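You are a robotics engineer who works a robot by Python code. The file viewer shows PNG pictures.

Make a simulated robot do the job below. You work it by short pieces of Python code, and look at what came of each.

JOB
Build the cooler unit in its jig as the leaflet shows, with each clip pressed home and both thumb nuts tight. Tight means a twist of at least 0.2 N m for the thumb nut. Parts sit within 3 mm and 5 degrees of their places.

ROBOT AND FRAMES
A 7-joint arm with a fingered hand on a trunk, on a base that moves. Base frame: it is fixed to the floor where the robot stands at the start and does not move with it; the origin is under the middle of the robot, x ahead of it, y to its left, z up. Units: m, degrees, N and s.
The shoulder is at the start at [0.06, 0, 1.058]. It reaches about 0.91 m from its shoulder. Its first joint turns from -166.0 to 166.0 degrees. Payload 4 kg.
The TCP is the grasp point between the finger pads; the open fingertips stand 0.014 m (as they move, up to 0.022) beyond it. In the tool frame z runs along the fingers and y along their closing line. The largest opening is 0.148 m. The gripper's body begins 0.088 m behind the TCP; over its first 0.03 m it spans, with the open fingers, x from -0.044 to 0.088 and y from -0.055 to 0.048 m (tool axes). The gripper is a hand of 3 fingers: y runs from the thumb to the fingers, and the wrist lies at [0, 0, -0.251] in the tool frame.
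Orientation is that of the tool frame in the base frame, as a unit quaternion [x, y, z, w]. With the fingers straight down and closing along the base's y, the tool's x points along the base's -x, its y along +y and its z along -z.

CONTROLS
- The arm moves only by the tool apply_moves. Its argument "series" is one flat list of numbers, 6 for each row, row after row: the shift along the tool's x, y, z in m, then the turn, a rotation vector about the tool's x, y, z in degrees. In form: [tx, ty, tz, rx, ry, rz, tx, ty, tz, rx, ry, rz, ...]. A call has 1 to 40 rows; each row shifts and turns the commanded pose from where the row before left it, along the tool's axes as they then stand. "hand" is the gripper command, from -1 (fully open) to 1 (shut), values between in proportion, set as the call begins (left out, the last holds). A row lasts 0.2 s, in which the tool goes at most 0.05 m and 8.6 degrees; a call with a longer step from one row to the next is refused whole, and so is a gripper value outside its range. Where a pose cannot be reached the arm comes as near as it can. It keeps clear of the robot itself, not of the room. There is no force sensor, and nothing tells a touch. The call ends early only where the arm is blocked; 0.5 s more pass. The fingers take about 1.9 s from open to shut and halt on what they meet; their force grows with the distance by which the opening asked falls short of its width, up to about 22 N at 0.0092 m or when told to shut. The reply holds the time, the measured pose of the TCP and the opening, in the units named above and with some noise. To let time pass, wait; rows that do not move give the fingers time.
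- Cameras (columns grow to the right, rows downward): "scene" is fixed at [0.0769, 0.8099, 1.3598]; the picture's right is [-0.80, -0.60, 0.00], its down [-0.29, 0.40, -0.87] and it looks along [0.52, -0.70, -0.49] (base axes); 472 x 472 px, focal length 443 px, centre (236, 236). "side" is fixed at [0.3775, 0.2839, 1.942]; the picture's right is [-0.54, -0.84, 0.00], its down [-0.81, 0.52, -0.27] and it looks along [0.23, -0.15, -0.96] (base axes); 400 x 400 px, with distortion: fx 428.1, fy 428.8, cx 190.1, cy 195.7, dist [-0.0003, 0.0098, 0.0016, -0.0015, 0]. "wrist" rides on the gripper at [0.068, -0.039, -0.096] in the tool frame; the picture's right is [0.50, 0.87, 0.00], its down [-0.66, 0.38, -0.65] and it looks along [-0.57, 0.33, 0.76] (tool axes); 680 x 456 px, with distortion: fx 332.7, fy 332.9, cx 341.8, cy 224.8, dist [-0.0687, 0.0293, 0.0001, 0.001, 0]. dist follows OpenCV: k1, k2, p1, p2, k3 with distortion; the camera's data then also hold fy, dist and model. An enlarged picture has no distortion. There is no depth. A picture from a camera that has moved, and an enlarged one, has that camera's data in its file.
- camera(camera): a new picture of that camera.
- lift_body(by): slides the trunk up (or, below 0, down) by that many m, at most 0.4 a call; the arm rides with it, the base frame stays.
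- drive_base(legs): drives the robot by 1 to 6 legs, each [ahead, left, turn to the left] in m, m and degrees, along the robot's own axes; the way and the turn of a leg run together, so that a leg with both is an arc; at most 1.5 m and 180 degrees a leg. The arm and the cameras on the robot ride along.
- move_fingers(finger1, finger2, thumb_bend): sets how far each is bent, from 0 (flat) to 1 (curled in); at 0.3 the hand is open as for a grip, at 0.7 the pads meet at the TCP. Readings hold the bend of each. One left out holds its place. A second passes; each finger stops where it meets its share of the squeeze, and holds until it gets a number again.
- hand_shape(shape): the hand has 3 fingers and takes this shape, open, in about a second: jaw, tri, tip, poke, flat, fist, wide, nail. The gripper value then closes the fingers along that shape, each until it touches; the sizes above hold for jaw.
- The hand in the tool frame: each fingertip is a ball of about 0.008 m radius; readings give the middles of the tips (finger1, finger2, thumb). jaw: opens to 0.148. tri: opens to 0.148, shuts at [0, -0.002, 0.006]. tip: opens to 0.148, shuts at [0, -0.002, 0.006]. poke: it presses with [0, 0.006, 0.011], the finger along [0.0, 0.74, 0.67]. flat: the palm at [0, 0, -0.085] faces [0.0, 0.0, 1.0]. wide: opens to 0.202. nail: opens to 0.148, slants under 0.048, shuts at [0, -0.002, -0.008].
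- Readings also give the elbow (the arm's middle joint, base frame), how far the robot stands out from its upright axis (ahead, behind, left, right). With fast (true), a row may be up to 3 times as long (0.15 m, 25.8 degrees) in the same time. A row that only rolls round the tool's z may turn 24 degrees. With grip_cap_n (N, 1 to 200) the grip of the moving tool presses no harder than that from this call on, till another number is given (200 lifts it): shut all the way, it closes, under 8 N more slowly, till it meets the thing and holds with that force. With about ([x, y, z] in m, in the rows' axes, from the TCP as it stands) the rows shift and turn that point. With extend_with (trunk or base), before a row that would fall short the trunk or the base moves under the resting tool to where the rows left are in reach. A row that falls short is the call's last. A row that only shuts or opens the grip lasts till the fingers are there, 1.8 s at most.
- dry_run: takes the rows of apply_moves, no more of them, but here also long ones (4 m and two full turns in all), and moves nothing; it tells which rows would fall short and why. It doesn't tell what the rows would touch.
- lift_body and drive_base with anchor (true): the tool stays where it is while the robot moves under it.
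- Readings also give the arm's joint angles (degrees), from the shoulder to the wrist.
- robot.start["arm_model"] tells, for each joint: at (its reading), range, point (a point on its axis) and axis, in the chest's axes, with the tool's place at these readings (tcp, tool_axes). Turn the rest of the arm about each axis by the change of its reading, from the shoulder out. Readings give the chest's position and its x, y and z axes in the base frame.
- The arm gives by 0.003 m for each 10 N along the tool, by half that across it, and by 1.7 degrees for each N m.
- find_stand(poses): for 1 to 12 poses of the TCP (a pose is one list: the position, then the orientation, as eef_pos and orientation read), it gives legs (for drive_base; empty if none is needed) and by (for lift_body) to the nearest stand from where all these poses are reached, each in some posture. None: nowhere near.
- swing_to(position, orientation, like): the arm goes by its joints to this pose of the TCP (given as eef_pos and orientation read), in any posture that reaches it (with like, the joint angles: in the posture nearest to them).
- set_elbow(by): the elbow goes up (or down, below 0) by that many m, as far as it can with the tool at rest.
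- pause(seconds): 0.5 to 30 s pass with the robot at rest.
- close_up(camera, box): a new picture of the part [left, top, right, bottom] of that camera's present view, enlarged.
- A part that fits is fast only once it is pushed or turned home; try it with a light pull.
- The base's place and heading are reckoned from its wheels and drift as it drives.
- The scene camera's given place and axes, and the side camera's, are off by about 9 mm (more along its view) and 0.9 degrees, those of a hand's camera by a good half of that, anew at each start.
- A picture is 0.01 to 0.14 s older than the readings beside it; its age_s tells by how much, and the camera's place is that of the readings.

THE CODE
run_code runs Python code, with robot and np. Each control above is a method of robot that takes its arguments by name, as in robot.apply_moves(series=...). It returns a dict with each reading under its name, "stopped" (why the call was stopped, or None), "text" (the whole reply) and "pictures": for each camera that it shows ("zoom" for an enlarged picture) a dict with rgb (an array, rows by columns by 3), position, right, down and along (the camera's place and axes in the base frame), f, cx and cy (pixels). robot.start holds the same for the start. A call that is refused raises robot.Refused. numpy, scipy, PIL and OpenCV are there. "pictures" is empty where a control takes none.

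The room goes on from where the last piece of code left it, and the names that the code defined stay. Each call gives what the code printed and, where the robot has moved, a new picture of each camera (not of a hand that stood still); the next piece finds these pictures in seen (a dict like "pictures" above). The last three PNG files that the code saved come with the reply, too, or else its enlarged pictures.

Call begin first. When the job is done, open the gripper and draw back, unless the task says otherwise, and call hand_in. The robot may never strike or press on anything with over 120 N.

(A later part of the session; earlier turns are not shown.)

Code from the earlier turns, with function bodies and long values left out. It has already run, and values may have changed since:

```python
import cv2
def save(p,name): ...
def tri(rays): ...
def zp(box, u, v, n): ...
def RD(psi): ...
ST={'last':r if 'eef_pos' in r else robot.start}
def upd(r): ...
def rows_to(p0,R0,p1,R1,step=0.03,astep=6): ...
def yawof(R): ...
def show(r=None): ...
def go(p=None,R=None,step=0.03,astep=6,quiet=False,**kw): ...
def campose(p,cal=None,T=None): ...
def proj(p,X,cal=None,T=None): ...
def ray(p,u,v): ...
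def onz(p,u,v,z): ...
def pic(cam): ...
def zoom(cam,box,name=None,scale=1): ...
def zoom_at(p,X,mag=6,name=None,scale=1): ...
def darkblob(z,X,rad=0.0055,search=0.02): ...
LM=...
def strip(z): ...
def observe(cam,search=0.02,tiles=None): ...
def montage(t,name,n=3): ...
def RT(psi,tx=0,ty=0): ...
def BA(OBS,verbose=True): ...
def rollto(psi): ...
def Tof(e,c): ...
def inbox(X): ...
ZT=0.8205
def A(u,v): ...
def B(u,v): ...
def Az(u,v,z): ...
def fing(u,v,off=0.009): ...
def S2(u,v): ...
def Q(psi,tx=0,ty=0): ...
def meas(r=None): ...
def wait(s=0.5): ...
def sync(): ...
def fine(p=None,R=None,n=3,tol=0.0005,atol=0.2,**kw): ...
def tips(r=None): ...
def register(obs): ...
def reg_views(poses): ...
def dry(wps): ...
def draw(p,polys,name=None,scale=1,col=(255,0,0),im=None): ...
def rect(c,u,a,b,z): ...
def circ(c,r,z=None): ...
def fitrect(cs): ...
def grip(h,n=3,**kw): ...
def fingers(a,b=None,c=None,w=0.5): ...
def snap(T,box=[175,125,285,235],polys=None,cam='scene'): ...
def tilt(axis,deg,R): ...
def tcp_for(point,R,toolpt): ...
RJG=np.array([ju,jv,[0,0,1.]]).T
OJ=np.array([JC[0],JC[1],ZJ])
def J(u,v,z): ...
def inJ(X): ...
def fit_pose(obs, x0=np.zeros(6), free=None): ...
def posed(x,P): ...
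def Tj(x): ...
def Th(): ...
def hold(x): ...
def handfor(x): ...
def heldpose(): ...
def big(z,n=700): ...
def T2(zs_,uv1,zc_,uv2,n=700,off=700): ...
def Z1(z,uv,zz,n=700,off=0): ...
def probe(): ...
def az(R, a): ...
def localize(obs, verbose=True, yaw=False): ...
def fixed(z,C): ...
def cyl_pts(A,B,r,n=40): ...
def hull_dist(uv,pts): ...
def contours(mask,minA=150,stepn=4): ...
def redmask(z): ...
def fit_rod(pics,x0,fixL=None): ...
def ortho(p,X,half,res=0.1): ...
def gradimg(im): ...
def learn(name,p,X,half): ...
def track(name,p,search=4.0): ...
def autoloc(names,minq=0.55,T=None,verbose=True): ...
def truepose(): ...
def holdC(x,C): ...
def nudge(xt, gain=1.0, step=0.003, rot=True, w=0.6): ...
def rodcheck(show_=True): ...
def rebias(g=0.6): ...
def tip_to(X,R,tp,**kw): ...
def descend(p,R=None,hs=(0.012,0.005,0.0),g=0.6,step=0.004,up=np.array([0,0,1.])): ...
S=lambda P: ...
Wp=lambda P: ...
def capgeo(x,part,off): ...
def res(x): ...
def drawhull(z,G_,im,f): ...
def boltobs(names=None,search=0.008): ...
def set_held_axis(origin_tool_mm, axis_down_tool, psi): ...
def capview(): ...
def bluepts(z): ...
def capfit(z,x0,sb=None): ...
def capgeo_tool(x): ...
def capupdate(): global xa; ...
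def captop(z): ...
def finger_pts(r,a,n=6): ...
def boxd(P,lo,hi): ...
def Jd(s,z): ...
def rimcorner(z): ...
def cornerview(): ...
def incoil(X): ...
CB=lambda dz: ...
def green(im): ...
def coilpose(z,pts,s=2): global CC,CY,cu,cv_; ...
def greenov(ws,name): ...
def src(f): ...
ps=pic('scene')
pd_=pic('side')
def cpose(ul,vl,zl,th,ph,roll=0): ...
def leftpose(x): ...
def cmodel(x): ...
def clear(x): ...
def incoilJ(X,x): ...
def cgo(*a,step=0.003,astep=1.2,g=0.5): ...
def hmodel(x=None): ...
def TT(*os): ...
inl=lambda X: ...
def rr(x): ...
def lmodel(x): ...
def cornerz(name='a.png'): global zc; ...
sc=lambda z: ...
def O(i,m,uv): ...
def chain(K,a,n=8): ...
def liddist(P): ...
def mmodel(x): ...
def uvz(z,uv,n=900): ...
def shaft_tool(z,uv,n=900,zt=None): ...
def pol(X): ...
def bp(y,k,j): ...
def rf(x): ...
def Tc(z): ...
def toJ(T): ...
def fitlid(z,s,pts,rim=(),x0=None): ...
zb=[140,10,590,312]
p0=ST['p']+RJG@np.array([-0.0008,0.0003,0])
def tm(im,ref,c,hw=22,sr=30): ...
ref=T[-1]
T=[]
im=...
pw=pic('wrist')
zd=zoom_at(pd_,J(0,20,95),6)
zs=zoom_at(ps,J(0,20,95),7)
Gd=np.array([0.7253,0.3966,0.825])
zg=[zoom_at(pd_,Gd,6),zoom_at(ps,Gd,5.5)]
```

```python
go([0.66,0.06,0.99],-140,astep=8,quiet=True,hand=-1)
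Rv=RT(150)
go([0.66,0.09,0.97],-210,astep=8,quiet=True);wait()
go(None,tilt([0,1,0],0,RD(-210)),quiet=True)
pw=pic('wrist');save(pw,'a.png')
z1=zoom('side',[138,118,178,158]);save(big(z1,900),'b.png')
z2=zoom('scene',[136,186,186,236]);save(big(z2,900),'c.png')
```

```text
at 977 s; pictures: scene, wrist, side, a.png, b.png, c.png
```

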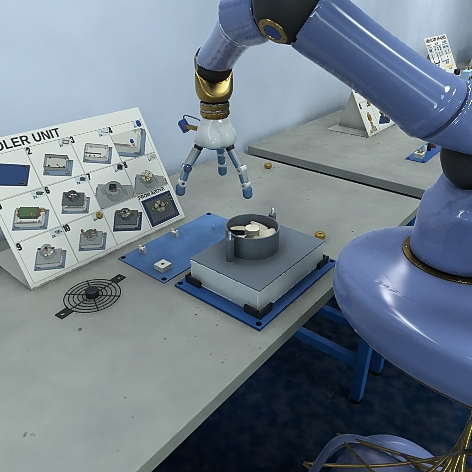

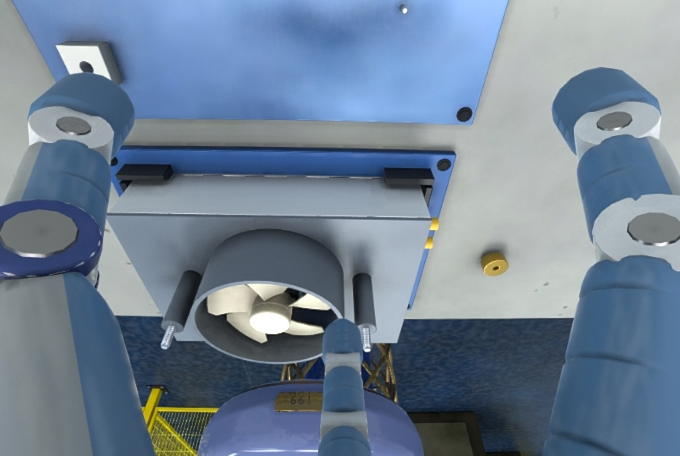

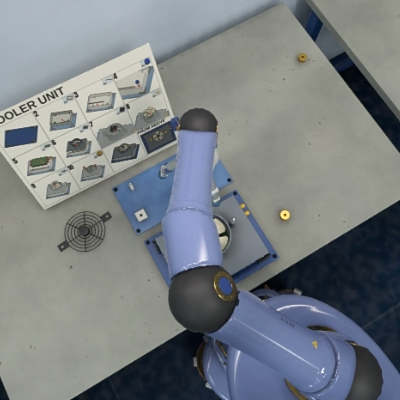

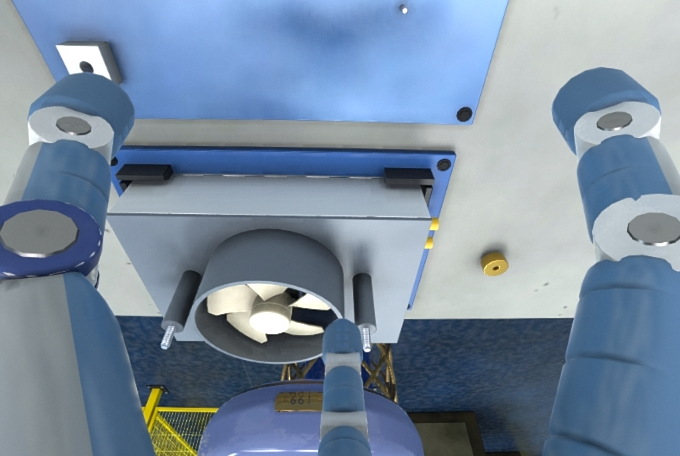

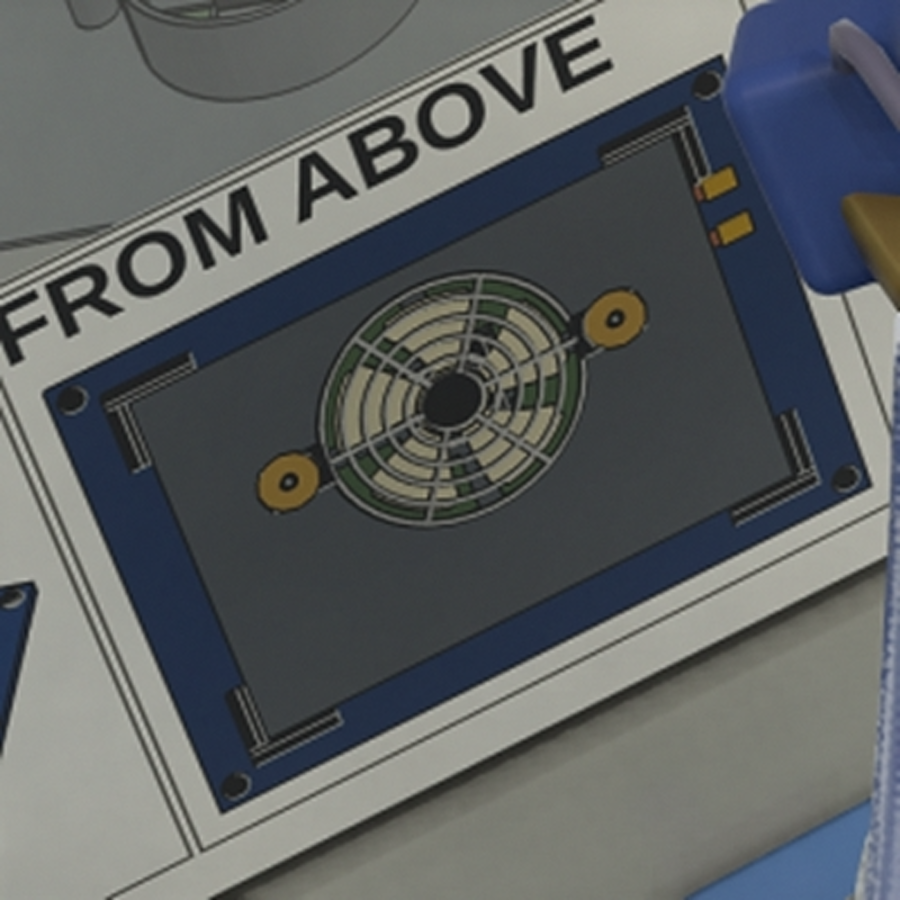

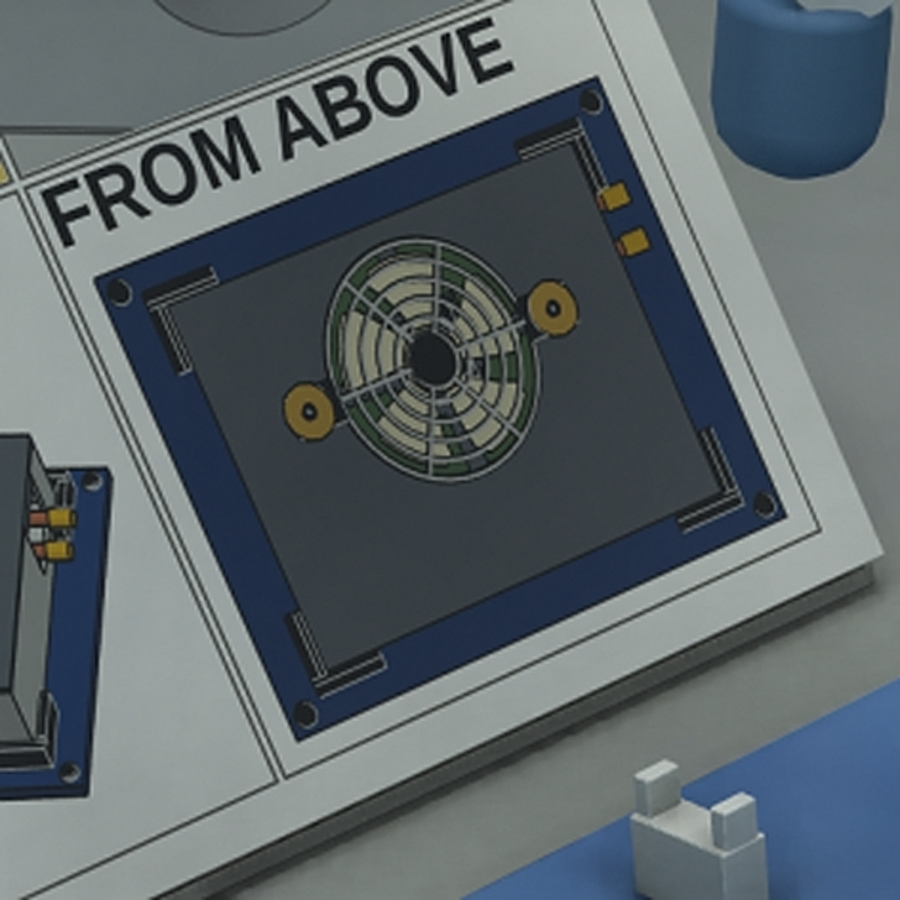

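```python
print({k:inJ(v).tolist() for k,v in LM.items()} if isinstance(LM,dict) else LM)
def rectif(z,cs,a=136,b=105.5):
    im=big(z,900);k=6.0
    dst=np.float32([[450+k*u,450-k*(v-20)] for u,v in [(-a,b),(a,b),(a,-b),(-a,-b)]])
    Hm=cv2.getPerspectiveTransform(np.float32(cs),dst);return cv2.warpPerspective(im,Hm,(900,900),flags=cv2.INTER_CUBIC)
A1=rectif(z1,[(44,390),(722,54),(870,487),(221,813)]);A2=rectif(z2,[(94,279),(598,76),(784,517),(297,742)])
uu,vv=np.meshgrid((np.arange(900)-450)/6,(450-np.arange(900))/6+20)
X=OJ+np.stack([uu-0.8,vv+0.5,np.full_like(uu,83)],-1).reshape(-1,3)@RJG.T/1000
uv=proj(zd,X).reshape(900,900,2).astype(np.float32);A3=cv2.remap(zd['rgb'],uv[...,0]-0.5,uv[...,1]-0.5,cv2.INTER_CUBIC)
for A_ in (A1,A2,A3):
    for a in range(0,360,10):
        c,s_=np.cos(np.radians(a)),np.sin(np.radians(a));cv2.line(A_,(int(450+340*c),int(450-340*s_)),(int(450+(370 if a%30 else 400)*c),int(450-(370 if a%30 else 400)*s_)),(255,0,0),1)
save(cv2.resize(np.hstack([A1,A2,A3]),None,fx=0.72,fy=0.72,interpolation=cv2.INTER_AREA),'a.png')
```

```text
{'jFL': [-134.0, 98.0, 0.5], 'jFR': [134.1, 97.8, 0.5], 'jNL': [-134.1, -98.0, 0.5], 'jNR': [133.9, -97.8, 0.5], 'tNL': [-140.9, 139.0, -3.5], 'tFL': [-141.0, 271.2, -3.6], 'tFR': [141.2, 270.9, -3.5], 'tNR': [141.2, 138.9, -3.5]}
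at 977 s; pictures: a.png
```

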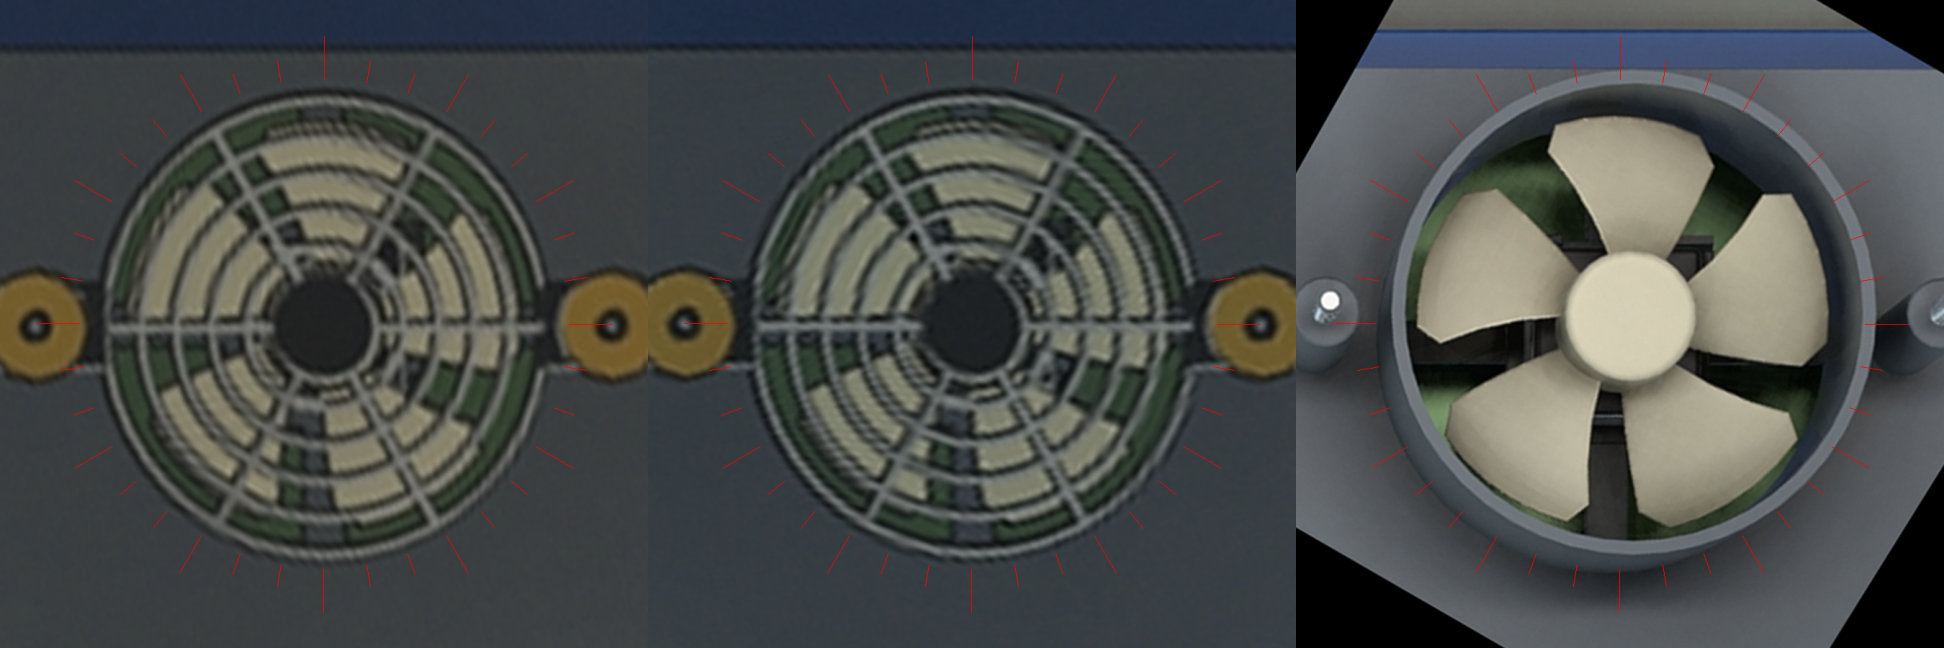

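```python
g0=900/zg[0]['rgb'].shape[1];g1=900/zg[1]['rgb'].shape[1]
hL,e1=TT((zg[0],g0,(150,668)),(zg[1],g1,(144,665)));hR,e2=TT((zg[0],g0,(752,259)),(zg[1],g1,(732,287)));hT,e3=TT((zg[0],g0,(441,450)),(zg[1],g1,(447,418)))
print(hL,e1,hR,e2,hT,e3,np.linalg.norm(hL-hR),(hL+hR)/2)
GY=np.degrees(np.arctan2(*(hR-hL)[1::-1]));print(GY)
D=lambda a,b,z:np.linalg.norm(onz(zg[0],a[0]/g0,a[1]/g0,z)-onz(zg[0],b[0]/g0,b[1]/g0,z))*1000
print('hole',D((129,668),(171,668),0.823),'hub',D((376,452),(510,452),0.834),'ring',D((179,470),(731,460),0.823),'tabw',D((82,657),(135,739),0.823),'len',D((108,698),(795,231),0.823))
for psi in (-90,-60,-120):
    dry([([0.62,0.30,1.0],psi),([hT[0],hT[1],0.92],psi),([hT[0],hT[1],0.836],psi)])
```

```text
[0.7213 0.4669 0.8234] [0.06, 0.06] [0.7303 0.3274 0.8235] [0.09, 0.09] [0.7258 0.397  0.8342] [0.04, 0.04] 0.1397770785020756 [0.7258 0.3971 0.8235]
-86.27619470539194
hole 8.219390473297546 hub 26.23772159727364 ring 108.96459096237422 tabw 19.93211459817604 len 159.7012047630695
every row is in reach
fingertips at the last pose, as now bent (base frame): [[0.766, 0.466, 0.828], [0.766, 0.324, 0.83], [0.643, 0.395, 0.828]]
every row is in reach
fingertips at the last pose, as now bent (base frame): [[0.725, 0.477, 0.828], [0.796, 0.354, 0.829], [0.654, 0.354, 0.829]]
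every row is in reach
fingertips at the last pose, as now bent (base frame): [[0.796, 0.436, 0.828], [0.725, 0.313, 0.83], [0.654, 0.436, 0.828]]
at 977 s; pictures: scene, wrist, side
```

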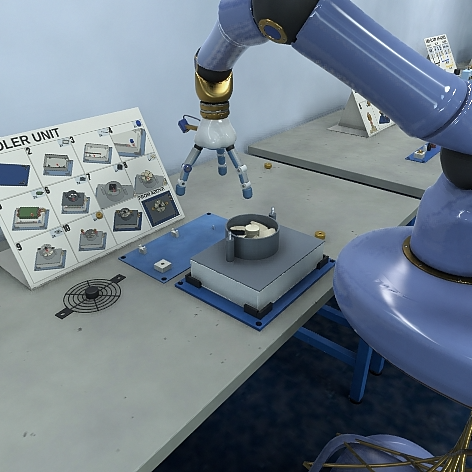

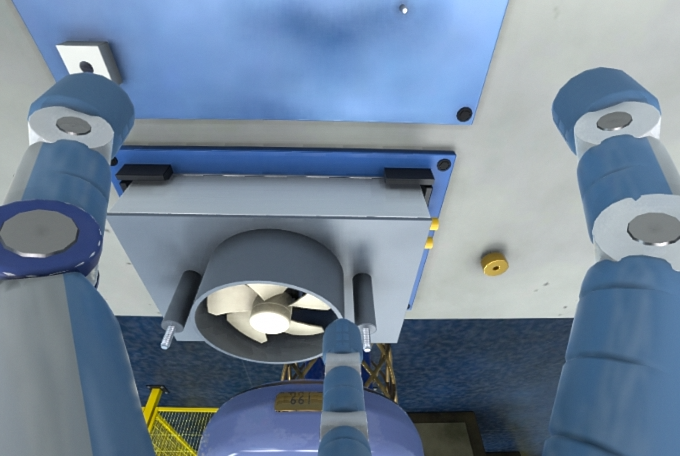

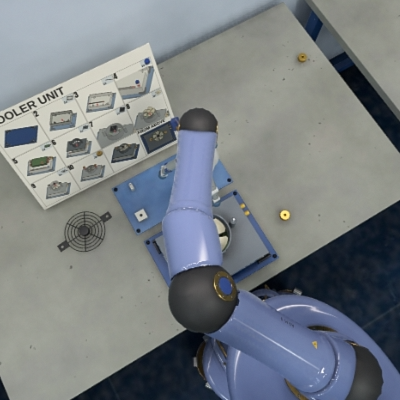

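```python
GC=np.r_[hT[:2],ZT];xg=np.r_[inJ(GC),0,0,GY+92.24]
def gmodel(x):
    t=np.linspace(0,2*np.pi,33);cc=lambda u,r,z:posed(x,np.c_[u+r*np.cos(t),r*np.sin(t),np.full(33,z)])
    return [cc(0,13.1,13.7),cc(-70,4.1,3),cc(70,4.1,3),posed(x,[(-54,10,3),(-80,10,3),(-80,-10,3),(-54,-10,3)]),posed(x,[(54,10,3),(80,10,3),(80,-10,3),(54,-10,3)])]
go([0.63,0.25,1.0],-130,astep=8,quiet=True,hand=0.55);go([0.70,0.38,0.92],-73,astep=8,quiet=True)
pg=np.r_[GC[:2],0.8378]
descend(pg,RD(-73),hs=(0.045,0.02,0.007,0.0),g=0.7,step=0.008)
print([(np.round((t-GC)*1000,1)).tolist() for t in tips()])
pw=pic('wrist');draw(pw,gmodel(xg),'b.png',scale=2)
T=[];bx=[50,245,140,335];snap(T,bx,gmodel(xg)[1:3]);montage(T,'a.png',1)
```

```text
t 987.7 pos [0.7243 0.3962 0.8369] yaw -72.8 err mm [-1.5 -0.9 -0.9] deg [-0.3 -0.   0.2] w 0.0341 q [-37.9, 75.7, -28.8, 44.6, 30.6, 65.1, -0.6]
[[3.8, 23.1, 10.7], [17.1, -18.4, 9.8], [-24.8, -8.3, 10.1]]
at 988 s; pictures: scene, wrist, side, b.png, a.png
```

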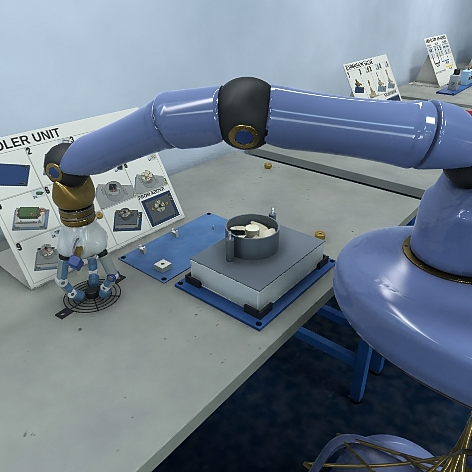

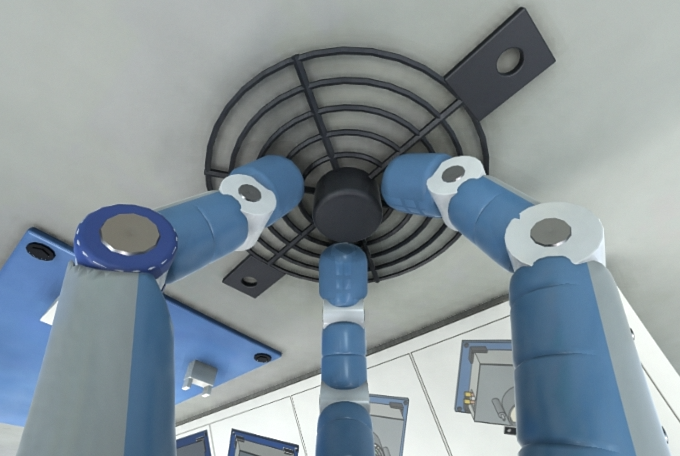

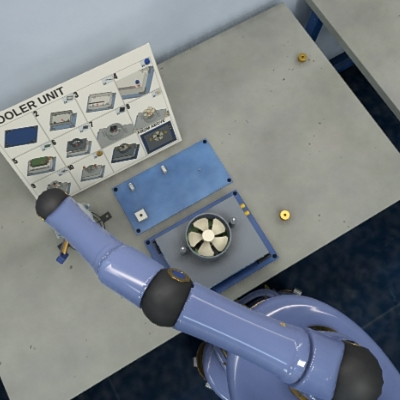

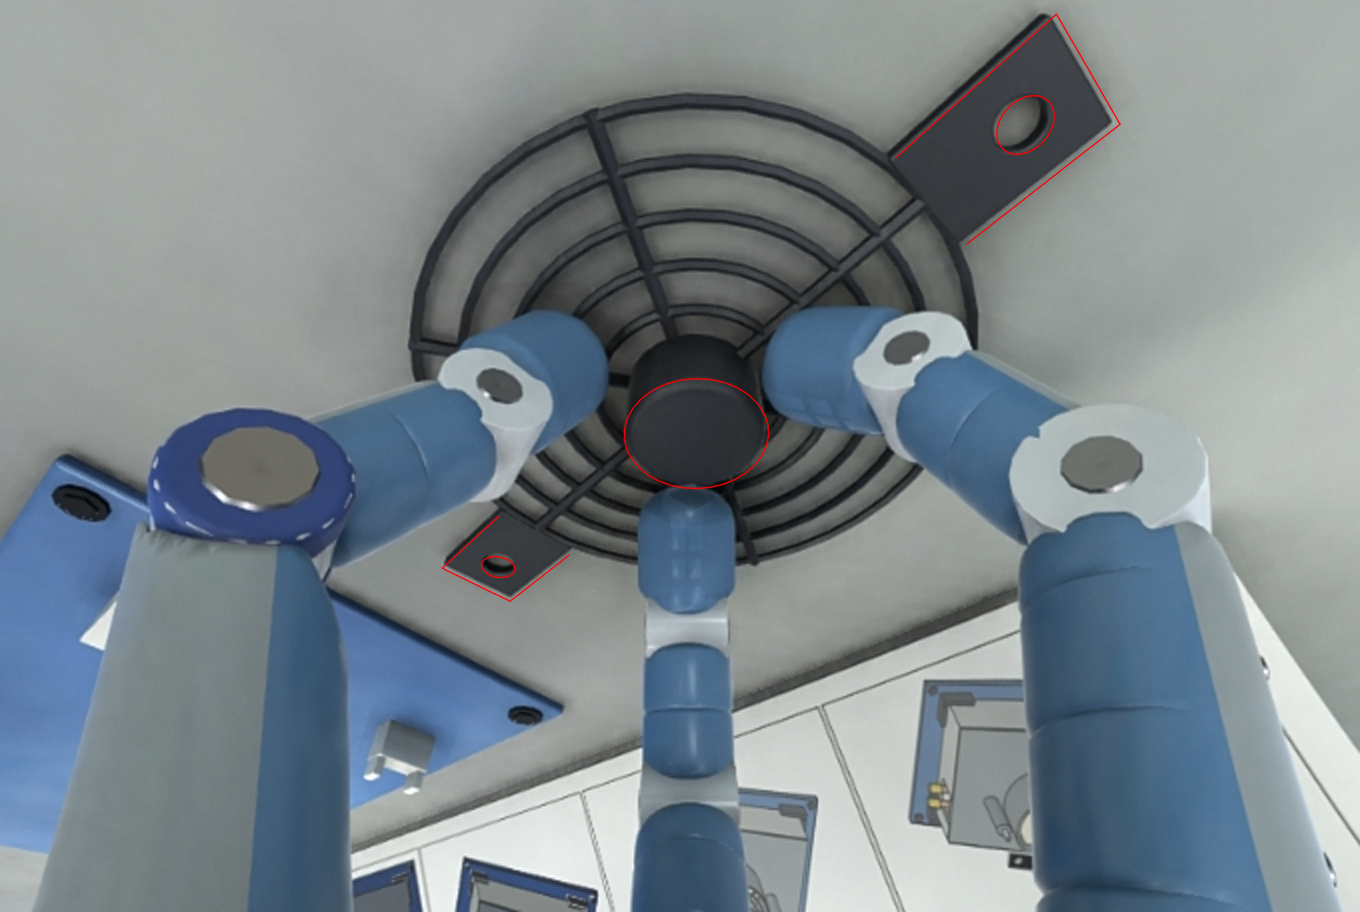

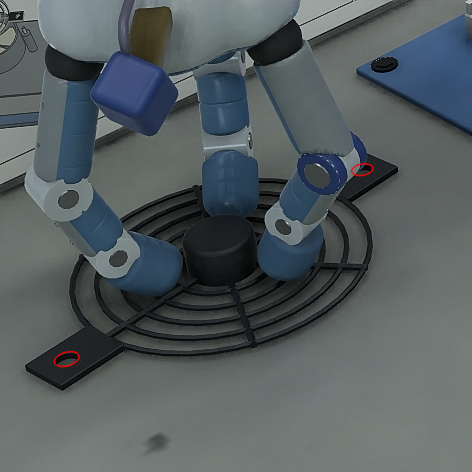

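```python
go(ST['p']+[0.0007,0.0005,0.0008],quiet=True);wait()
grip(1,3,grip_cap_n=7);w0=pic('wrist')['rgb']
go(ST['p']+[0,0,0.010],step=0.002,quiet=True);wait();print((np.array(ST['last']['fingertips'])*1000).round(1).tolist())
go(ST['p']+[-0.01,-0.01,0.01],step=0.01,quiet=True);wait(1.0);show();print((np.array(ST['last']['fingertips'])*1000).round(1).tolist())
pw=pic('wrist');save(cv2.addWeighted(cv2.resize(pw['rgb'],None,fx=2,fy=2,interpolation=cv2.INTER_CUBIC),0.7,cv2.resize(w0,None,fx=2,fy=2,interpolation=cv2.INTER_CUBIC),0.3,0),'c.png')
zz=zoom('wrist',[130,0,610,322]);save(cv2.resize(zz['rgb'],None,fx=2,fy=2,interpolation=cv2.INTER_CUBIC),'b.png')
zs=zoom('scene',[55,240,145,330]);save(big(zs,1000),'a.png')
```

```text
w 0.0221 tips [[16.4, 10.1, 5.2], [-16.5, 8.5, 5.2], [-0.3, -18.2, 5.3]]
[[16.4, 10.1, 5.2], [-16.5, 8.5, 5.2], [-0.3, -18.2, 5.3]]
t 994.5 pos [0.7166 0.3857 0.8564] yaw -72.8 err mm [ 0.1 -1.9 -2.2] deg [-0.3 -0.2  0.2] w 0.0214 q [-39.7, 70.7, -30.5, 52.6, 32.0, 63.4, -3.6]
[[16.4, 10.1, 5.2], [-16.5, 8.5, 5.2], [-0.3, -18.2, 5.3]]
at 994 s; pictures: scene, wrist, side, c.png, b.png, a.png
```

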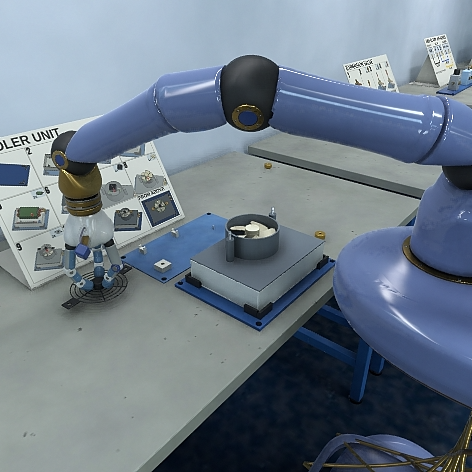

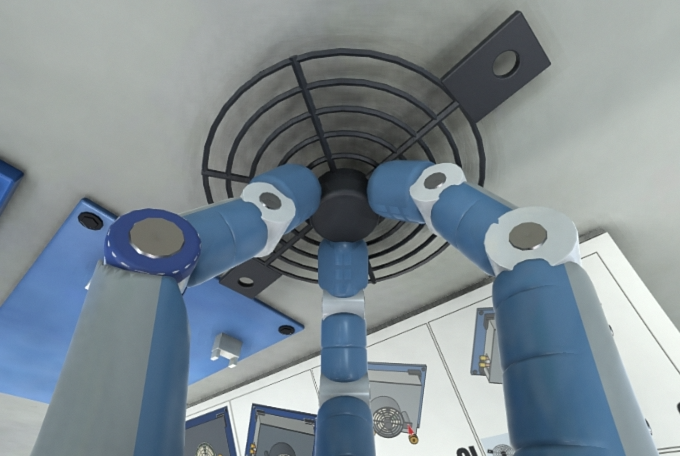

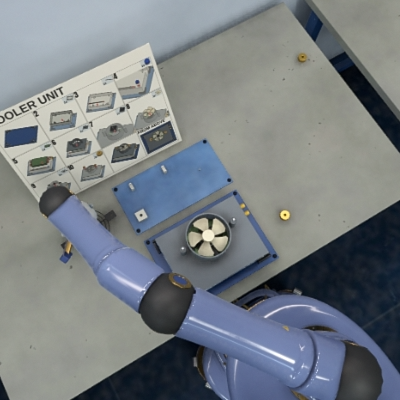

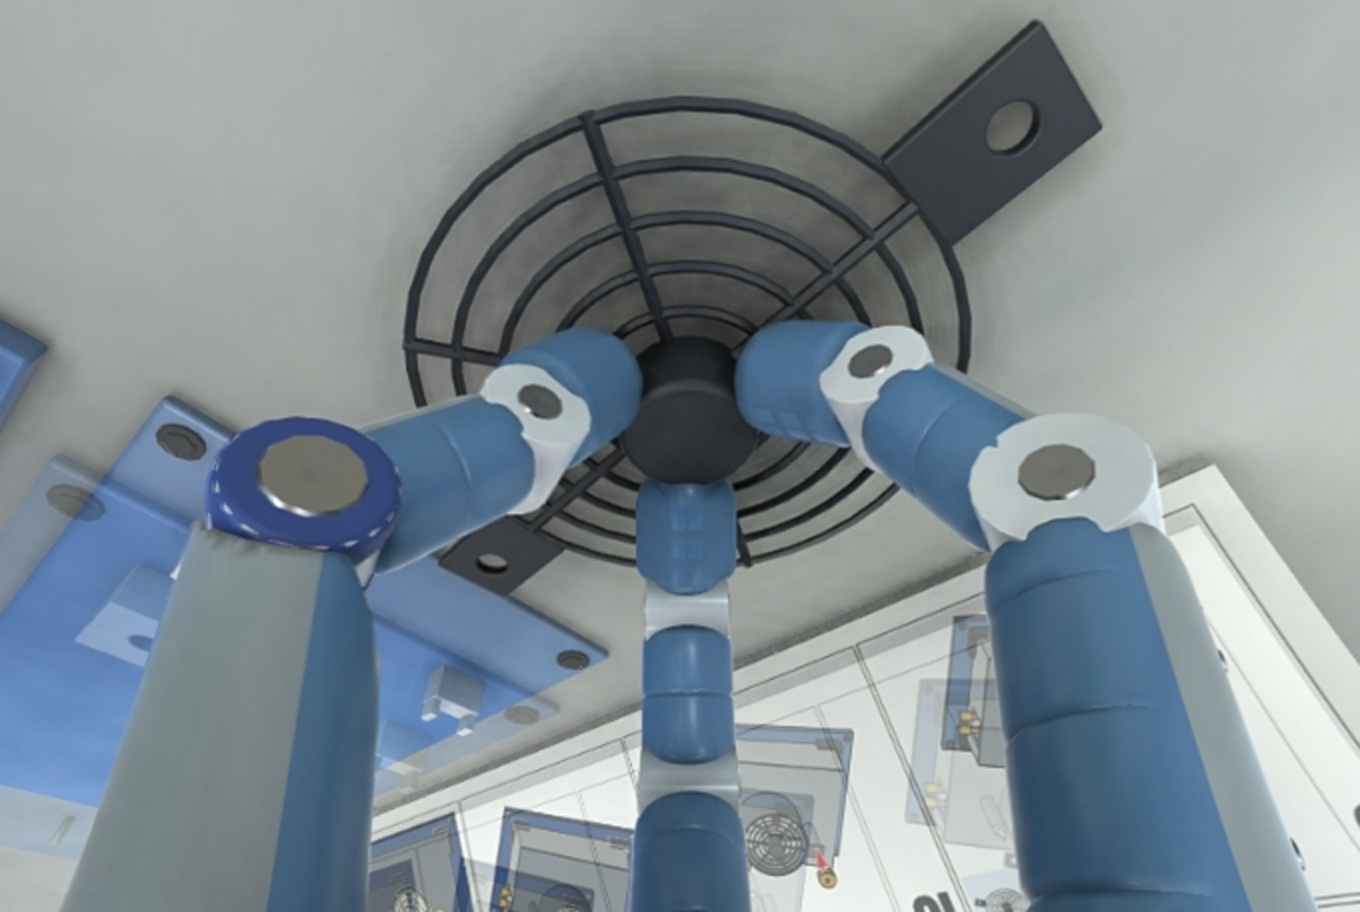

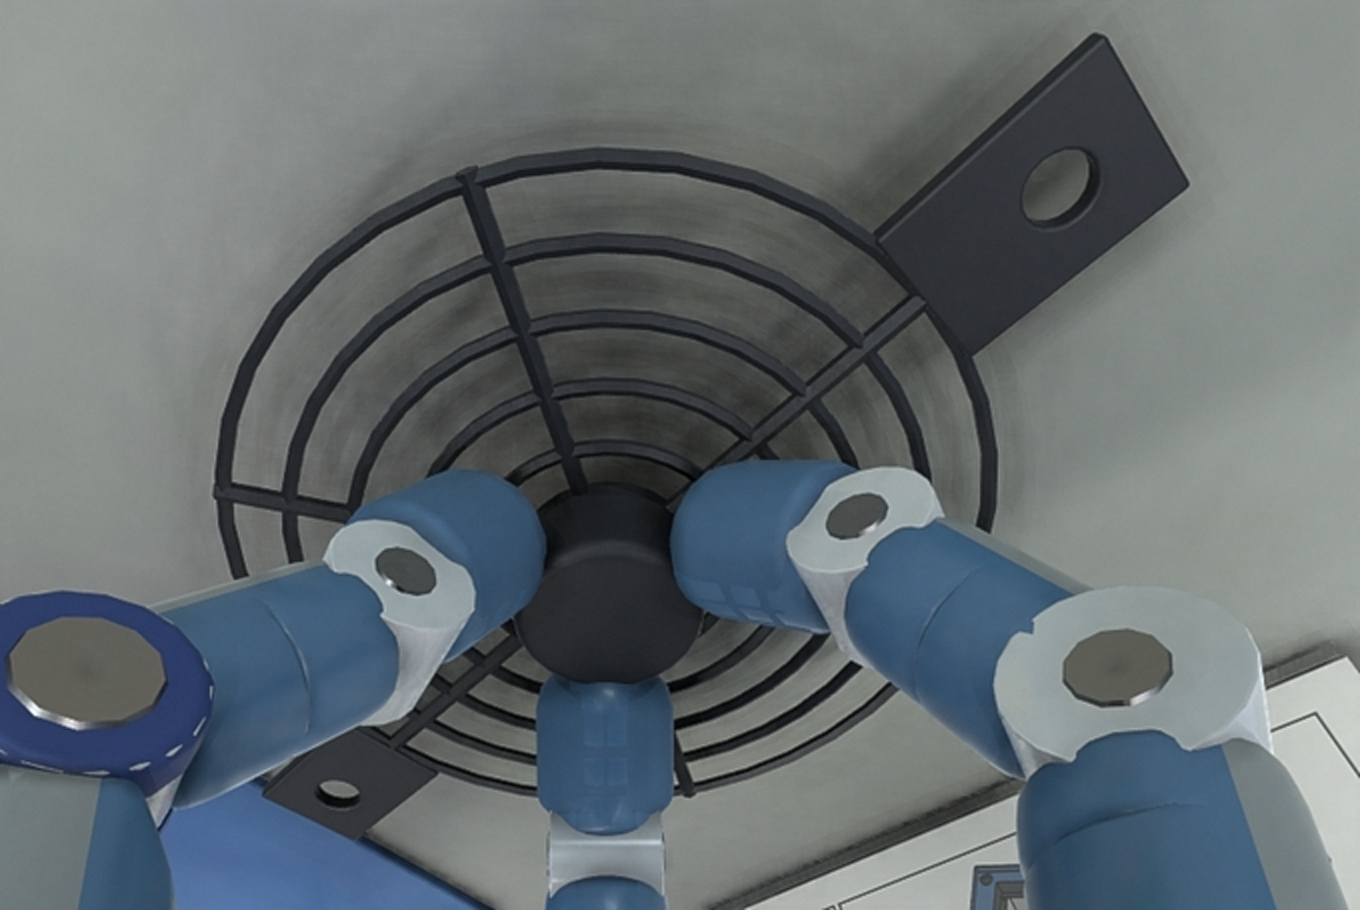

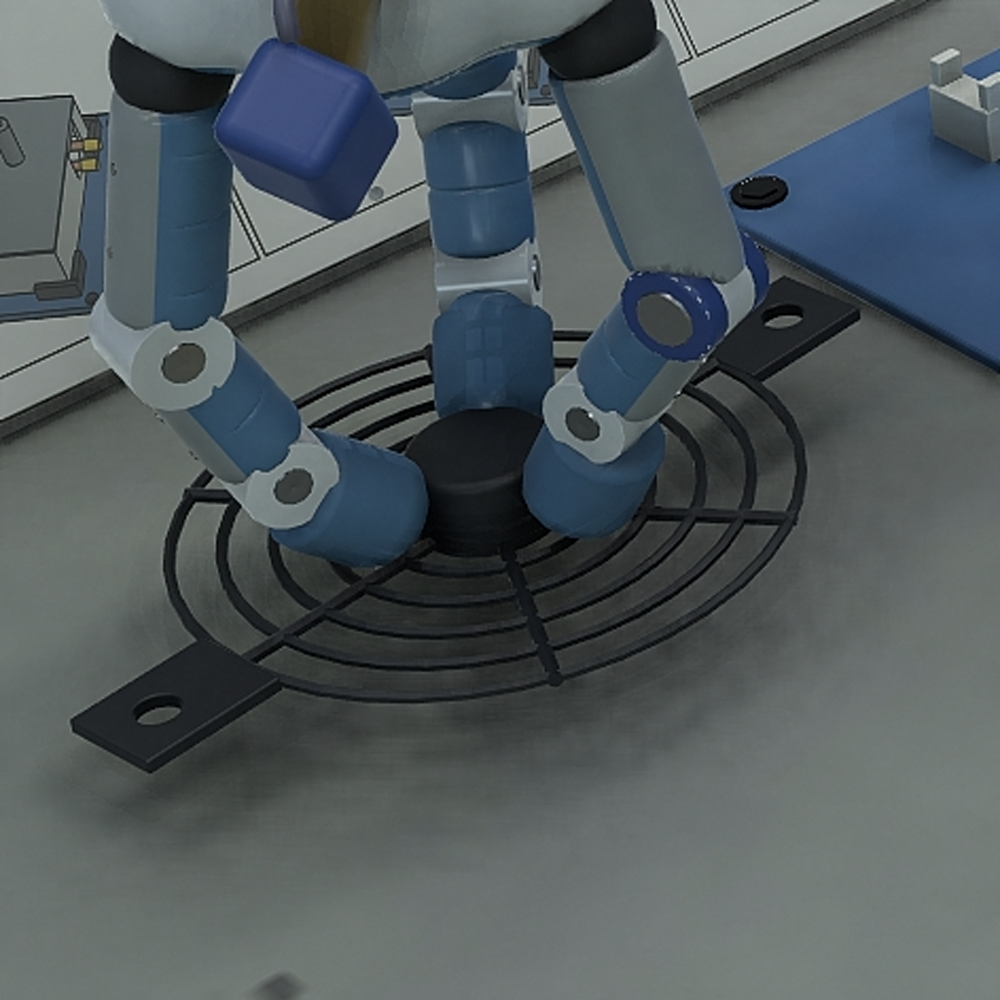

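```python
c1=1000/zs['rgb'].shape[1]
sp=lambda a:(54.2*np.cos(np.radians(a)),54.2*np.sin(np.radians(a)),2.5)
ow=[(zz,2,(-80,-10,3),(1105,38)),(zz,2,(-80,10,3),(1189,184)),(zz,2,(-70,0,3),(1060,188)),(zz,2,(70,0,3),(339,794)),(zz,2,(80,-10,3),(263,797)),(zz,2,(80,10,3),(356,841)),(zz,2,sp(-120),(467,175)),(zz,2,sp(-60),(217,493)),(zz,2,sp(60),(686,795))]
os_=[(zs,c1,(-70,0,3),(158,709)),(zs,c1,(70,0,3),(784,316)),(zs,c1,(-80,10,3),(70,720)),(zs,c1,(-80,-10,3),(149,762)),(zs,c1,(80,-10,3),(860,308))]
xg1=fit_pose(ow+os_,np.r_[inJ(meas()[0])[:2],12,0,0,6]);xg2=fit_pose(ow,xg1)
TCG=np.linalg.inv(Tc(zz))@Tj(xg2);hold((xg1+xg2)/2)
XT=np.array([-0.8,20.6,55.1+47.6,0,0,0]);pt,Rt=handfor(XT);print(pt,yawof(Rt))
go([0.68,0.36,0.92],step=0.015,quiet=True);go([0.63,0.28,0.99],step=0.02,quiet=True)
go([pt[0],pt[1],0.995],Rt,step=0.02,astep=2,quiet=True);wait()
descend(pt,Rt,hs=(0.034,0.023),g=0.7,step=0.005)
zb=[130,0,610,322];zz=zoom('wrist',zb);save(cv2.resize(zz['rgb'],None,fx=2,fy=2,interpolation=cv2.INTER_CUBIC),'b.png');print(toJ(Tc(zz)@TCG),heldpose())
zs=zoom_at(ps,J(0,20,120),6);save(big(zs,1000),'a.png')
```

```text
pose [-252.82  201.1    10.65    0.42    0.26    5.87] res [-0.3 -0.4  0.3  0.5 -0.4  0.5 -0.3  0.4 -0.6  0.2 -0.4  0.4 -1.1  0.6 -0.7  0.6  0.4  0.5 -0.3  0.4 -0.8  1.2 -0.7  0.2 -0.5  0.4 -0.4  1.2]
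pose [-253.31  201.49    9.64    0.16   -0.4     5.5 ] res [-0.2 -0.4  0.1  0.3 -0.2  0.2  0.   0.  -0.3 -0.2 -0.2  0.  -0.   0.2  0.1 -0.   0.7 -0.2]
[0.5263 0.1407 0.949 ] -78.4371663368854
t 1003.2 pos [0.5259 0.1413 0.9727] yaw -78.6 err mm [-0.4  0.6  0.7] deg [ 0.3 -0.2 -0.1] w 0.0214 q [-42.5, 22.5, -41.9, 123.9, 23.0, 41.3, -26.0]
[ -2.    20.5  124.3   -0.12   0.06  -0.2 ] [ -1.5   20.3  126.4    0.16   0.32  -0.11]
at 1003 s; pictures: scene, wrist, side, b.png, a.png
```

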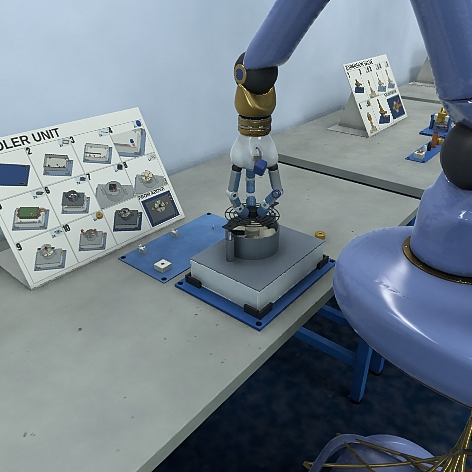

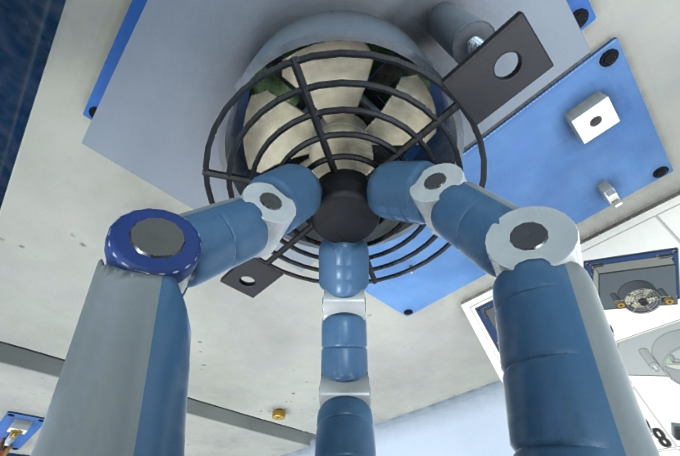

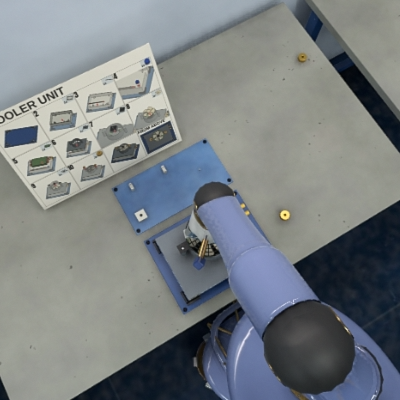

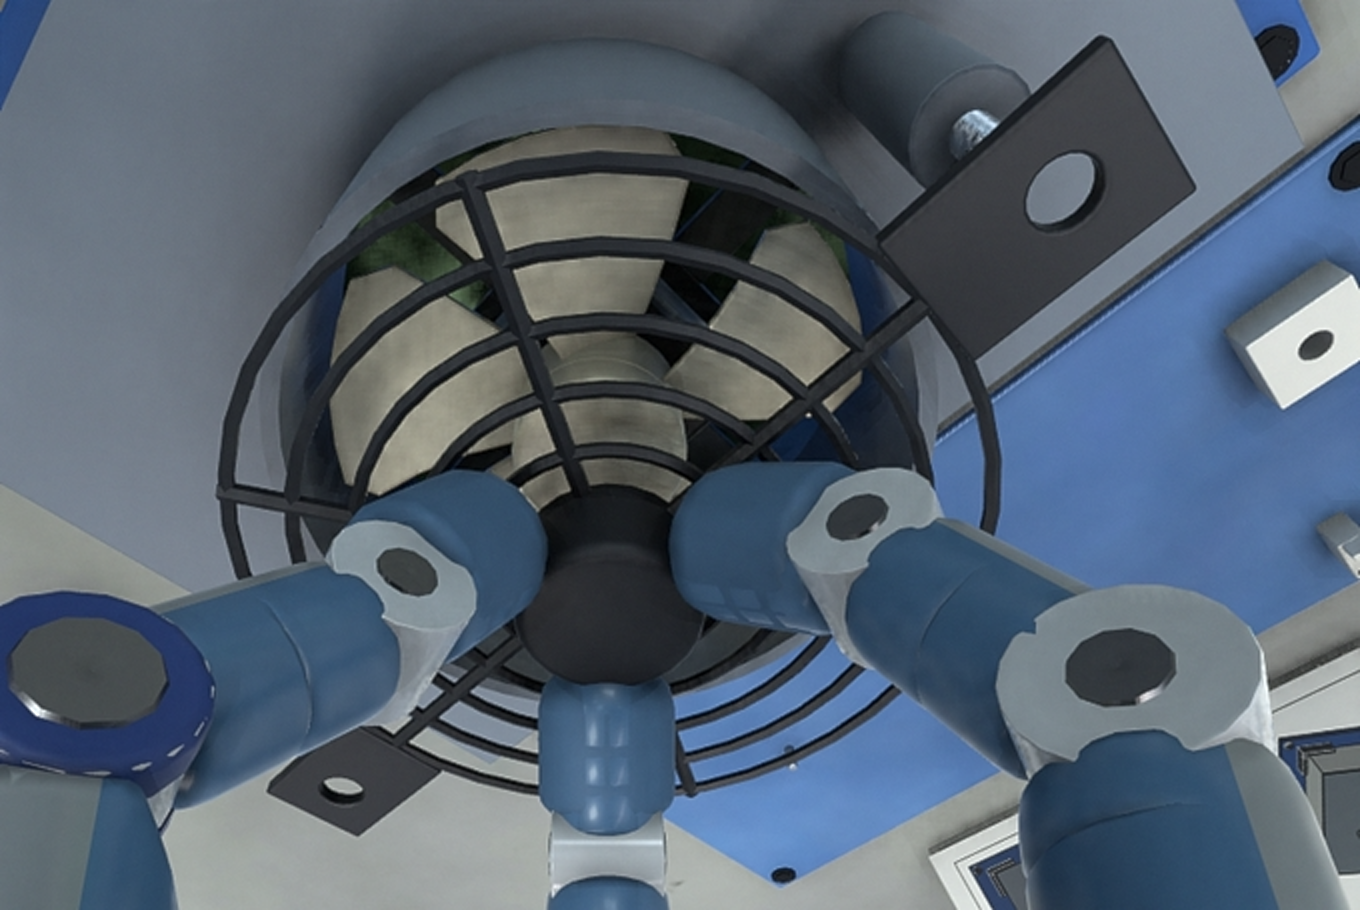

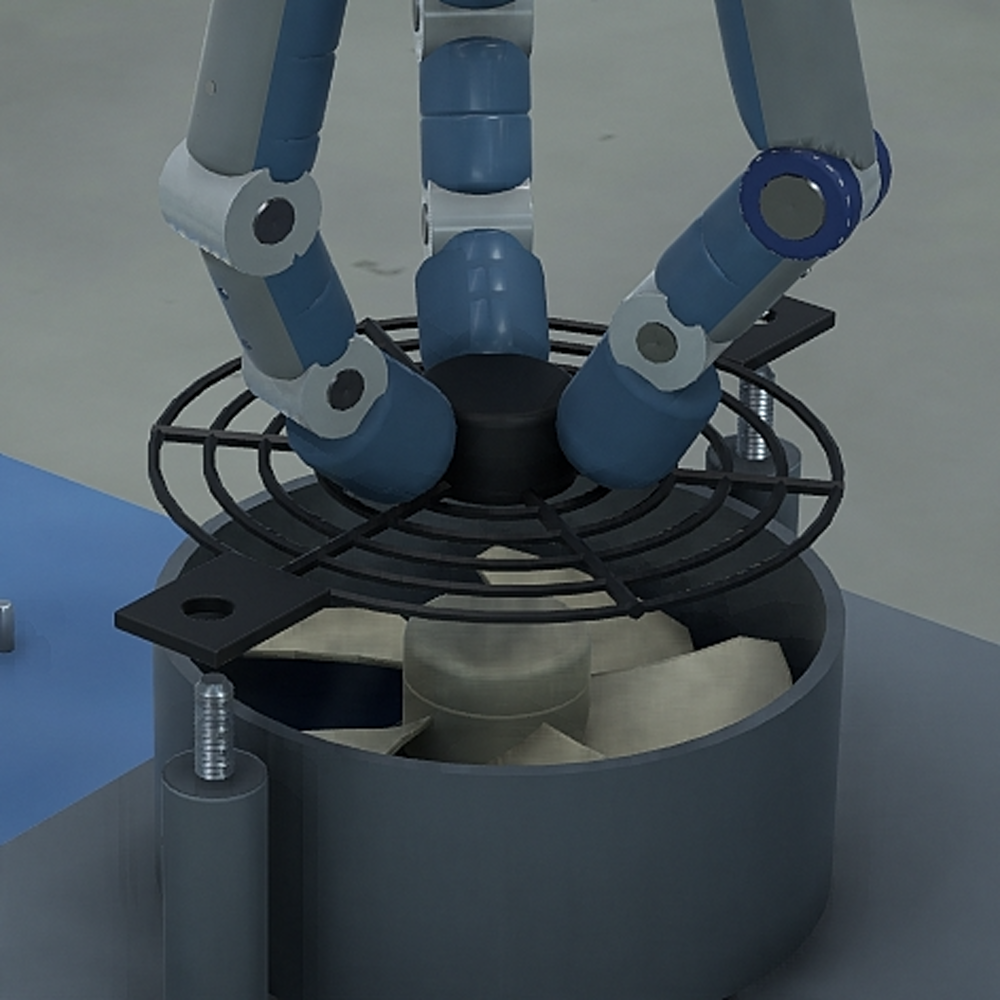

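```python
c1=1000/zs['rgb'].shape[1]
ow=[(zz,2,(-80,-10,3),(1109,41)),(zz,2,(-80,10,3),(1196,188)),(zz,2,(-70,0,3),(1066,192)),(zz,2,(70,0,3),(343,790)),(zz,2,(80,-10,3),(267,792)),(zz,2,(80,10,3),(359,836)),(zz,2,sp(-120),(469,179)),(zz,2,sp(-60),(219,493)),(zz,2,sp(60),(688,794))]
xg2=fit_pose(ow,heldpose());TCG=np.linalg.inv(Tc(zz))@Tj(xg2)
xl1=fitlid(zz,2,[((-115,84.6,0),(1304,149)),((115,84.6,0),(494,764)),((-70,20,47.5),(972,130))],[(55.2,(260,400)),(52,(279,400)),(55.2,(600,97)),(52,(600,124)),(55.2,(940,410))])
print('wrist: guard-duct',xg2[:3]-inJ(posed(xl1,[(0,20,0)])[0]),xg2[5]-xl1[5])
zd=zoom_at(pd_,J(-70,20,120),14);save(big(zd,700),'a.png')
hl=inJ(onz(zs,208/c1,607/c1,J(0,0,xg2[2]+3+55.1-xl1[2])[2]));sl=inJ(onz(zs,214/c1,680/c1,J(0,0,55.1+63.3)[2]));print('scene L',hl,sl)
hr=inJ(onz(zs,759/c1,317/c1,J(0,0,xg2[2]+3+55.1-xl1[2])[2]));sr=inJ(onz(zs,757/c1,369/c1,J(0,0,55.1+63.3)[2]));print('scene R',hr,sr)
```

```text
pose [ -2.1   20.77 124.33  -0.05   1.01  -0.07] res [ 0.  -0.4  0.1  0.3 -0.3  0.2 -0.1  0.  -0.3 -0.1 -0.1  0.1 -0.1  0.1  0.2 -0.   0.6 -0.2]
lid [-1.22  0.56 53.19 -0.07] [-0.1 -0.9 -0.6  0.   0.   0.7  0.   0.4  0.   0.2 -0.3]
wrist: guard-duct [-0.8967  0.1702 71.1279] -0.0022846270979836186
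scene L [-69.3  22.8 129.2] [-70.9  20.4 118.4]
scene R [ 66.2  18.3 129.2] [ 68.7  19.9 118.4]
at 1003 s; pictures: a.png
```

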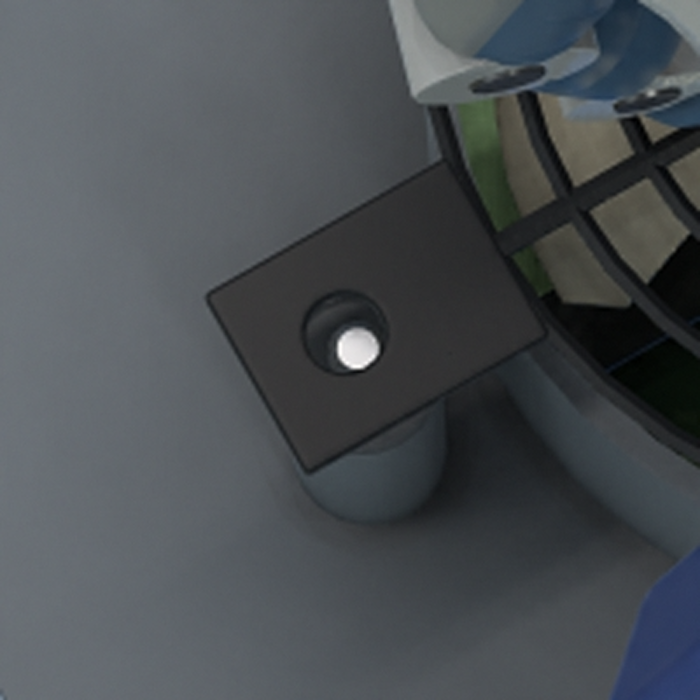

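```python
d1=700/zd['rgb'].shape[1]
Hh,e=TT((zd,d1,(346,332)),(zs,c1,(208,607)));Ss,e2=TT((zd,d1,(357,348)),(zs,c1,(214,680)));print(inJ(Hh),e,inJ(Ss),e2)
d=inJ(Ss)[:2]-inJ(Hh)[:2];d=(d+np.array([0.9,-0.17]))/2;print(d)
T=[];p0=ST['p']+RJG@np.r_[d/1000,0]
for dz in (-0.005,-0.009):
    r=go(p0+[0,0,dz],step=0.002,quiet=True);wait();print(heldpose(),round((meas()[0][2]-ST['p'][2])*1000,1))
    T+=[big(zoom_at(pd_,J(-70,20,120),14),455),big(zoom_at(ps,J(0,20,120),6),455),zoom('wrist',zb)['rgb']]
save(np.vstack([np.hstack(T[:3]),np.hstack(T[3:])]),'a.png')
```

```text
[-71.3  20.9 130.7] [0.17, 0.17] [-70.3  20.8 118. ] [0.05, 0.05]
[ 0.95  -0.135]
[  0.    21.   120.9    0.16   0.32  -0.11] 0.2
[ -0.2   20.7  117.1    0.16   0.32  -0.11] 0.4
at 1006 s; pictures: scene, wrist, side, a.png
```

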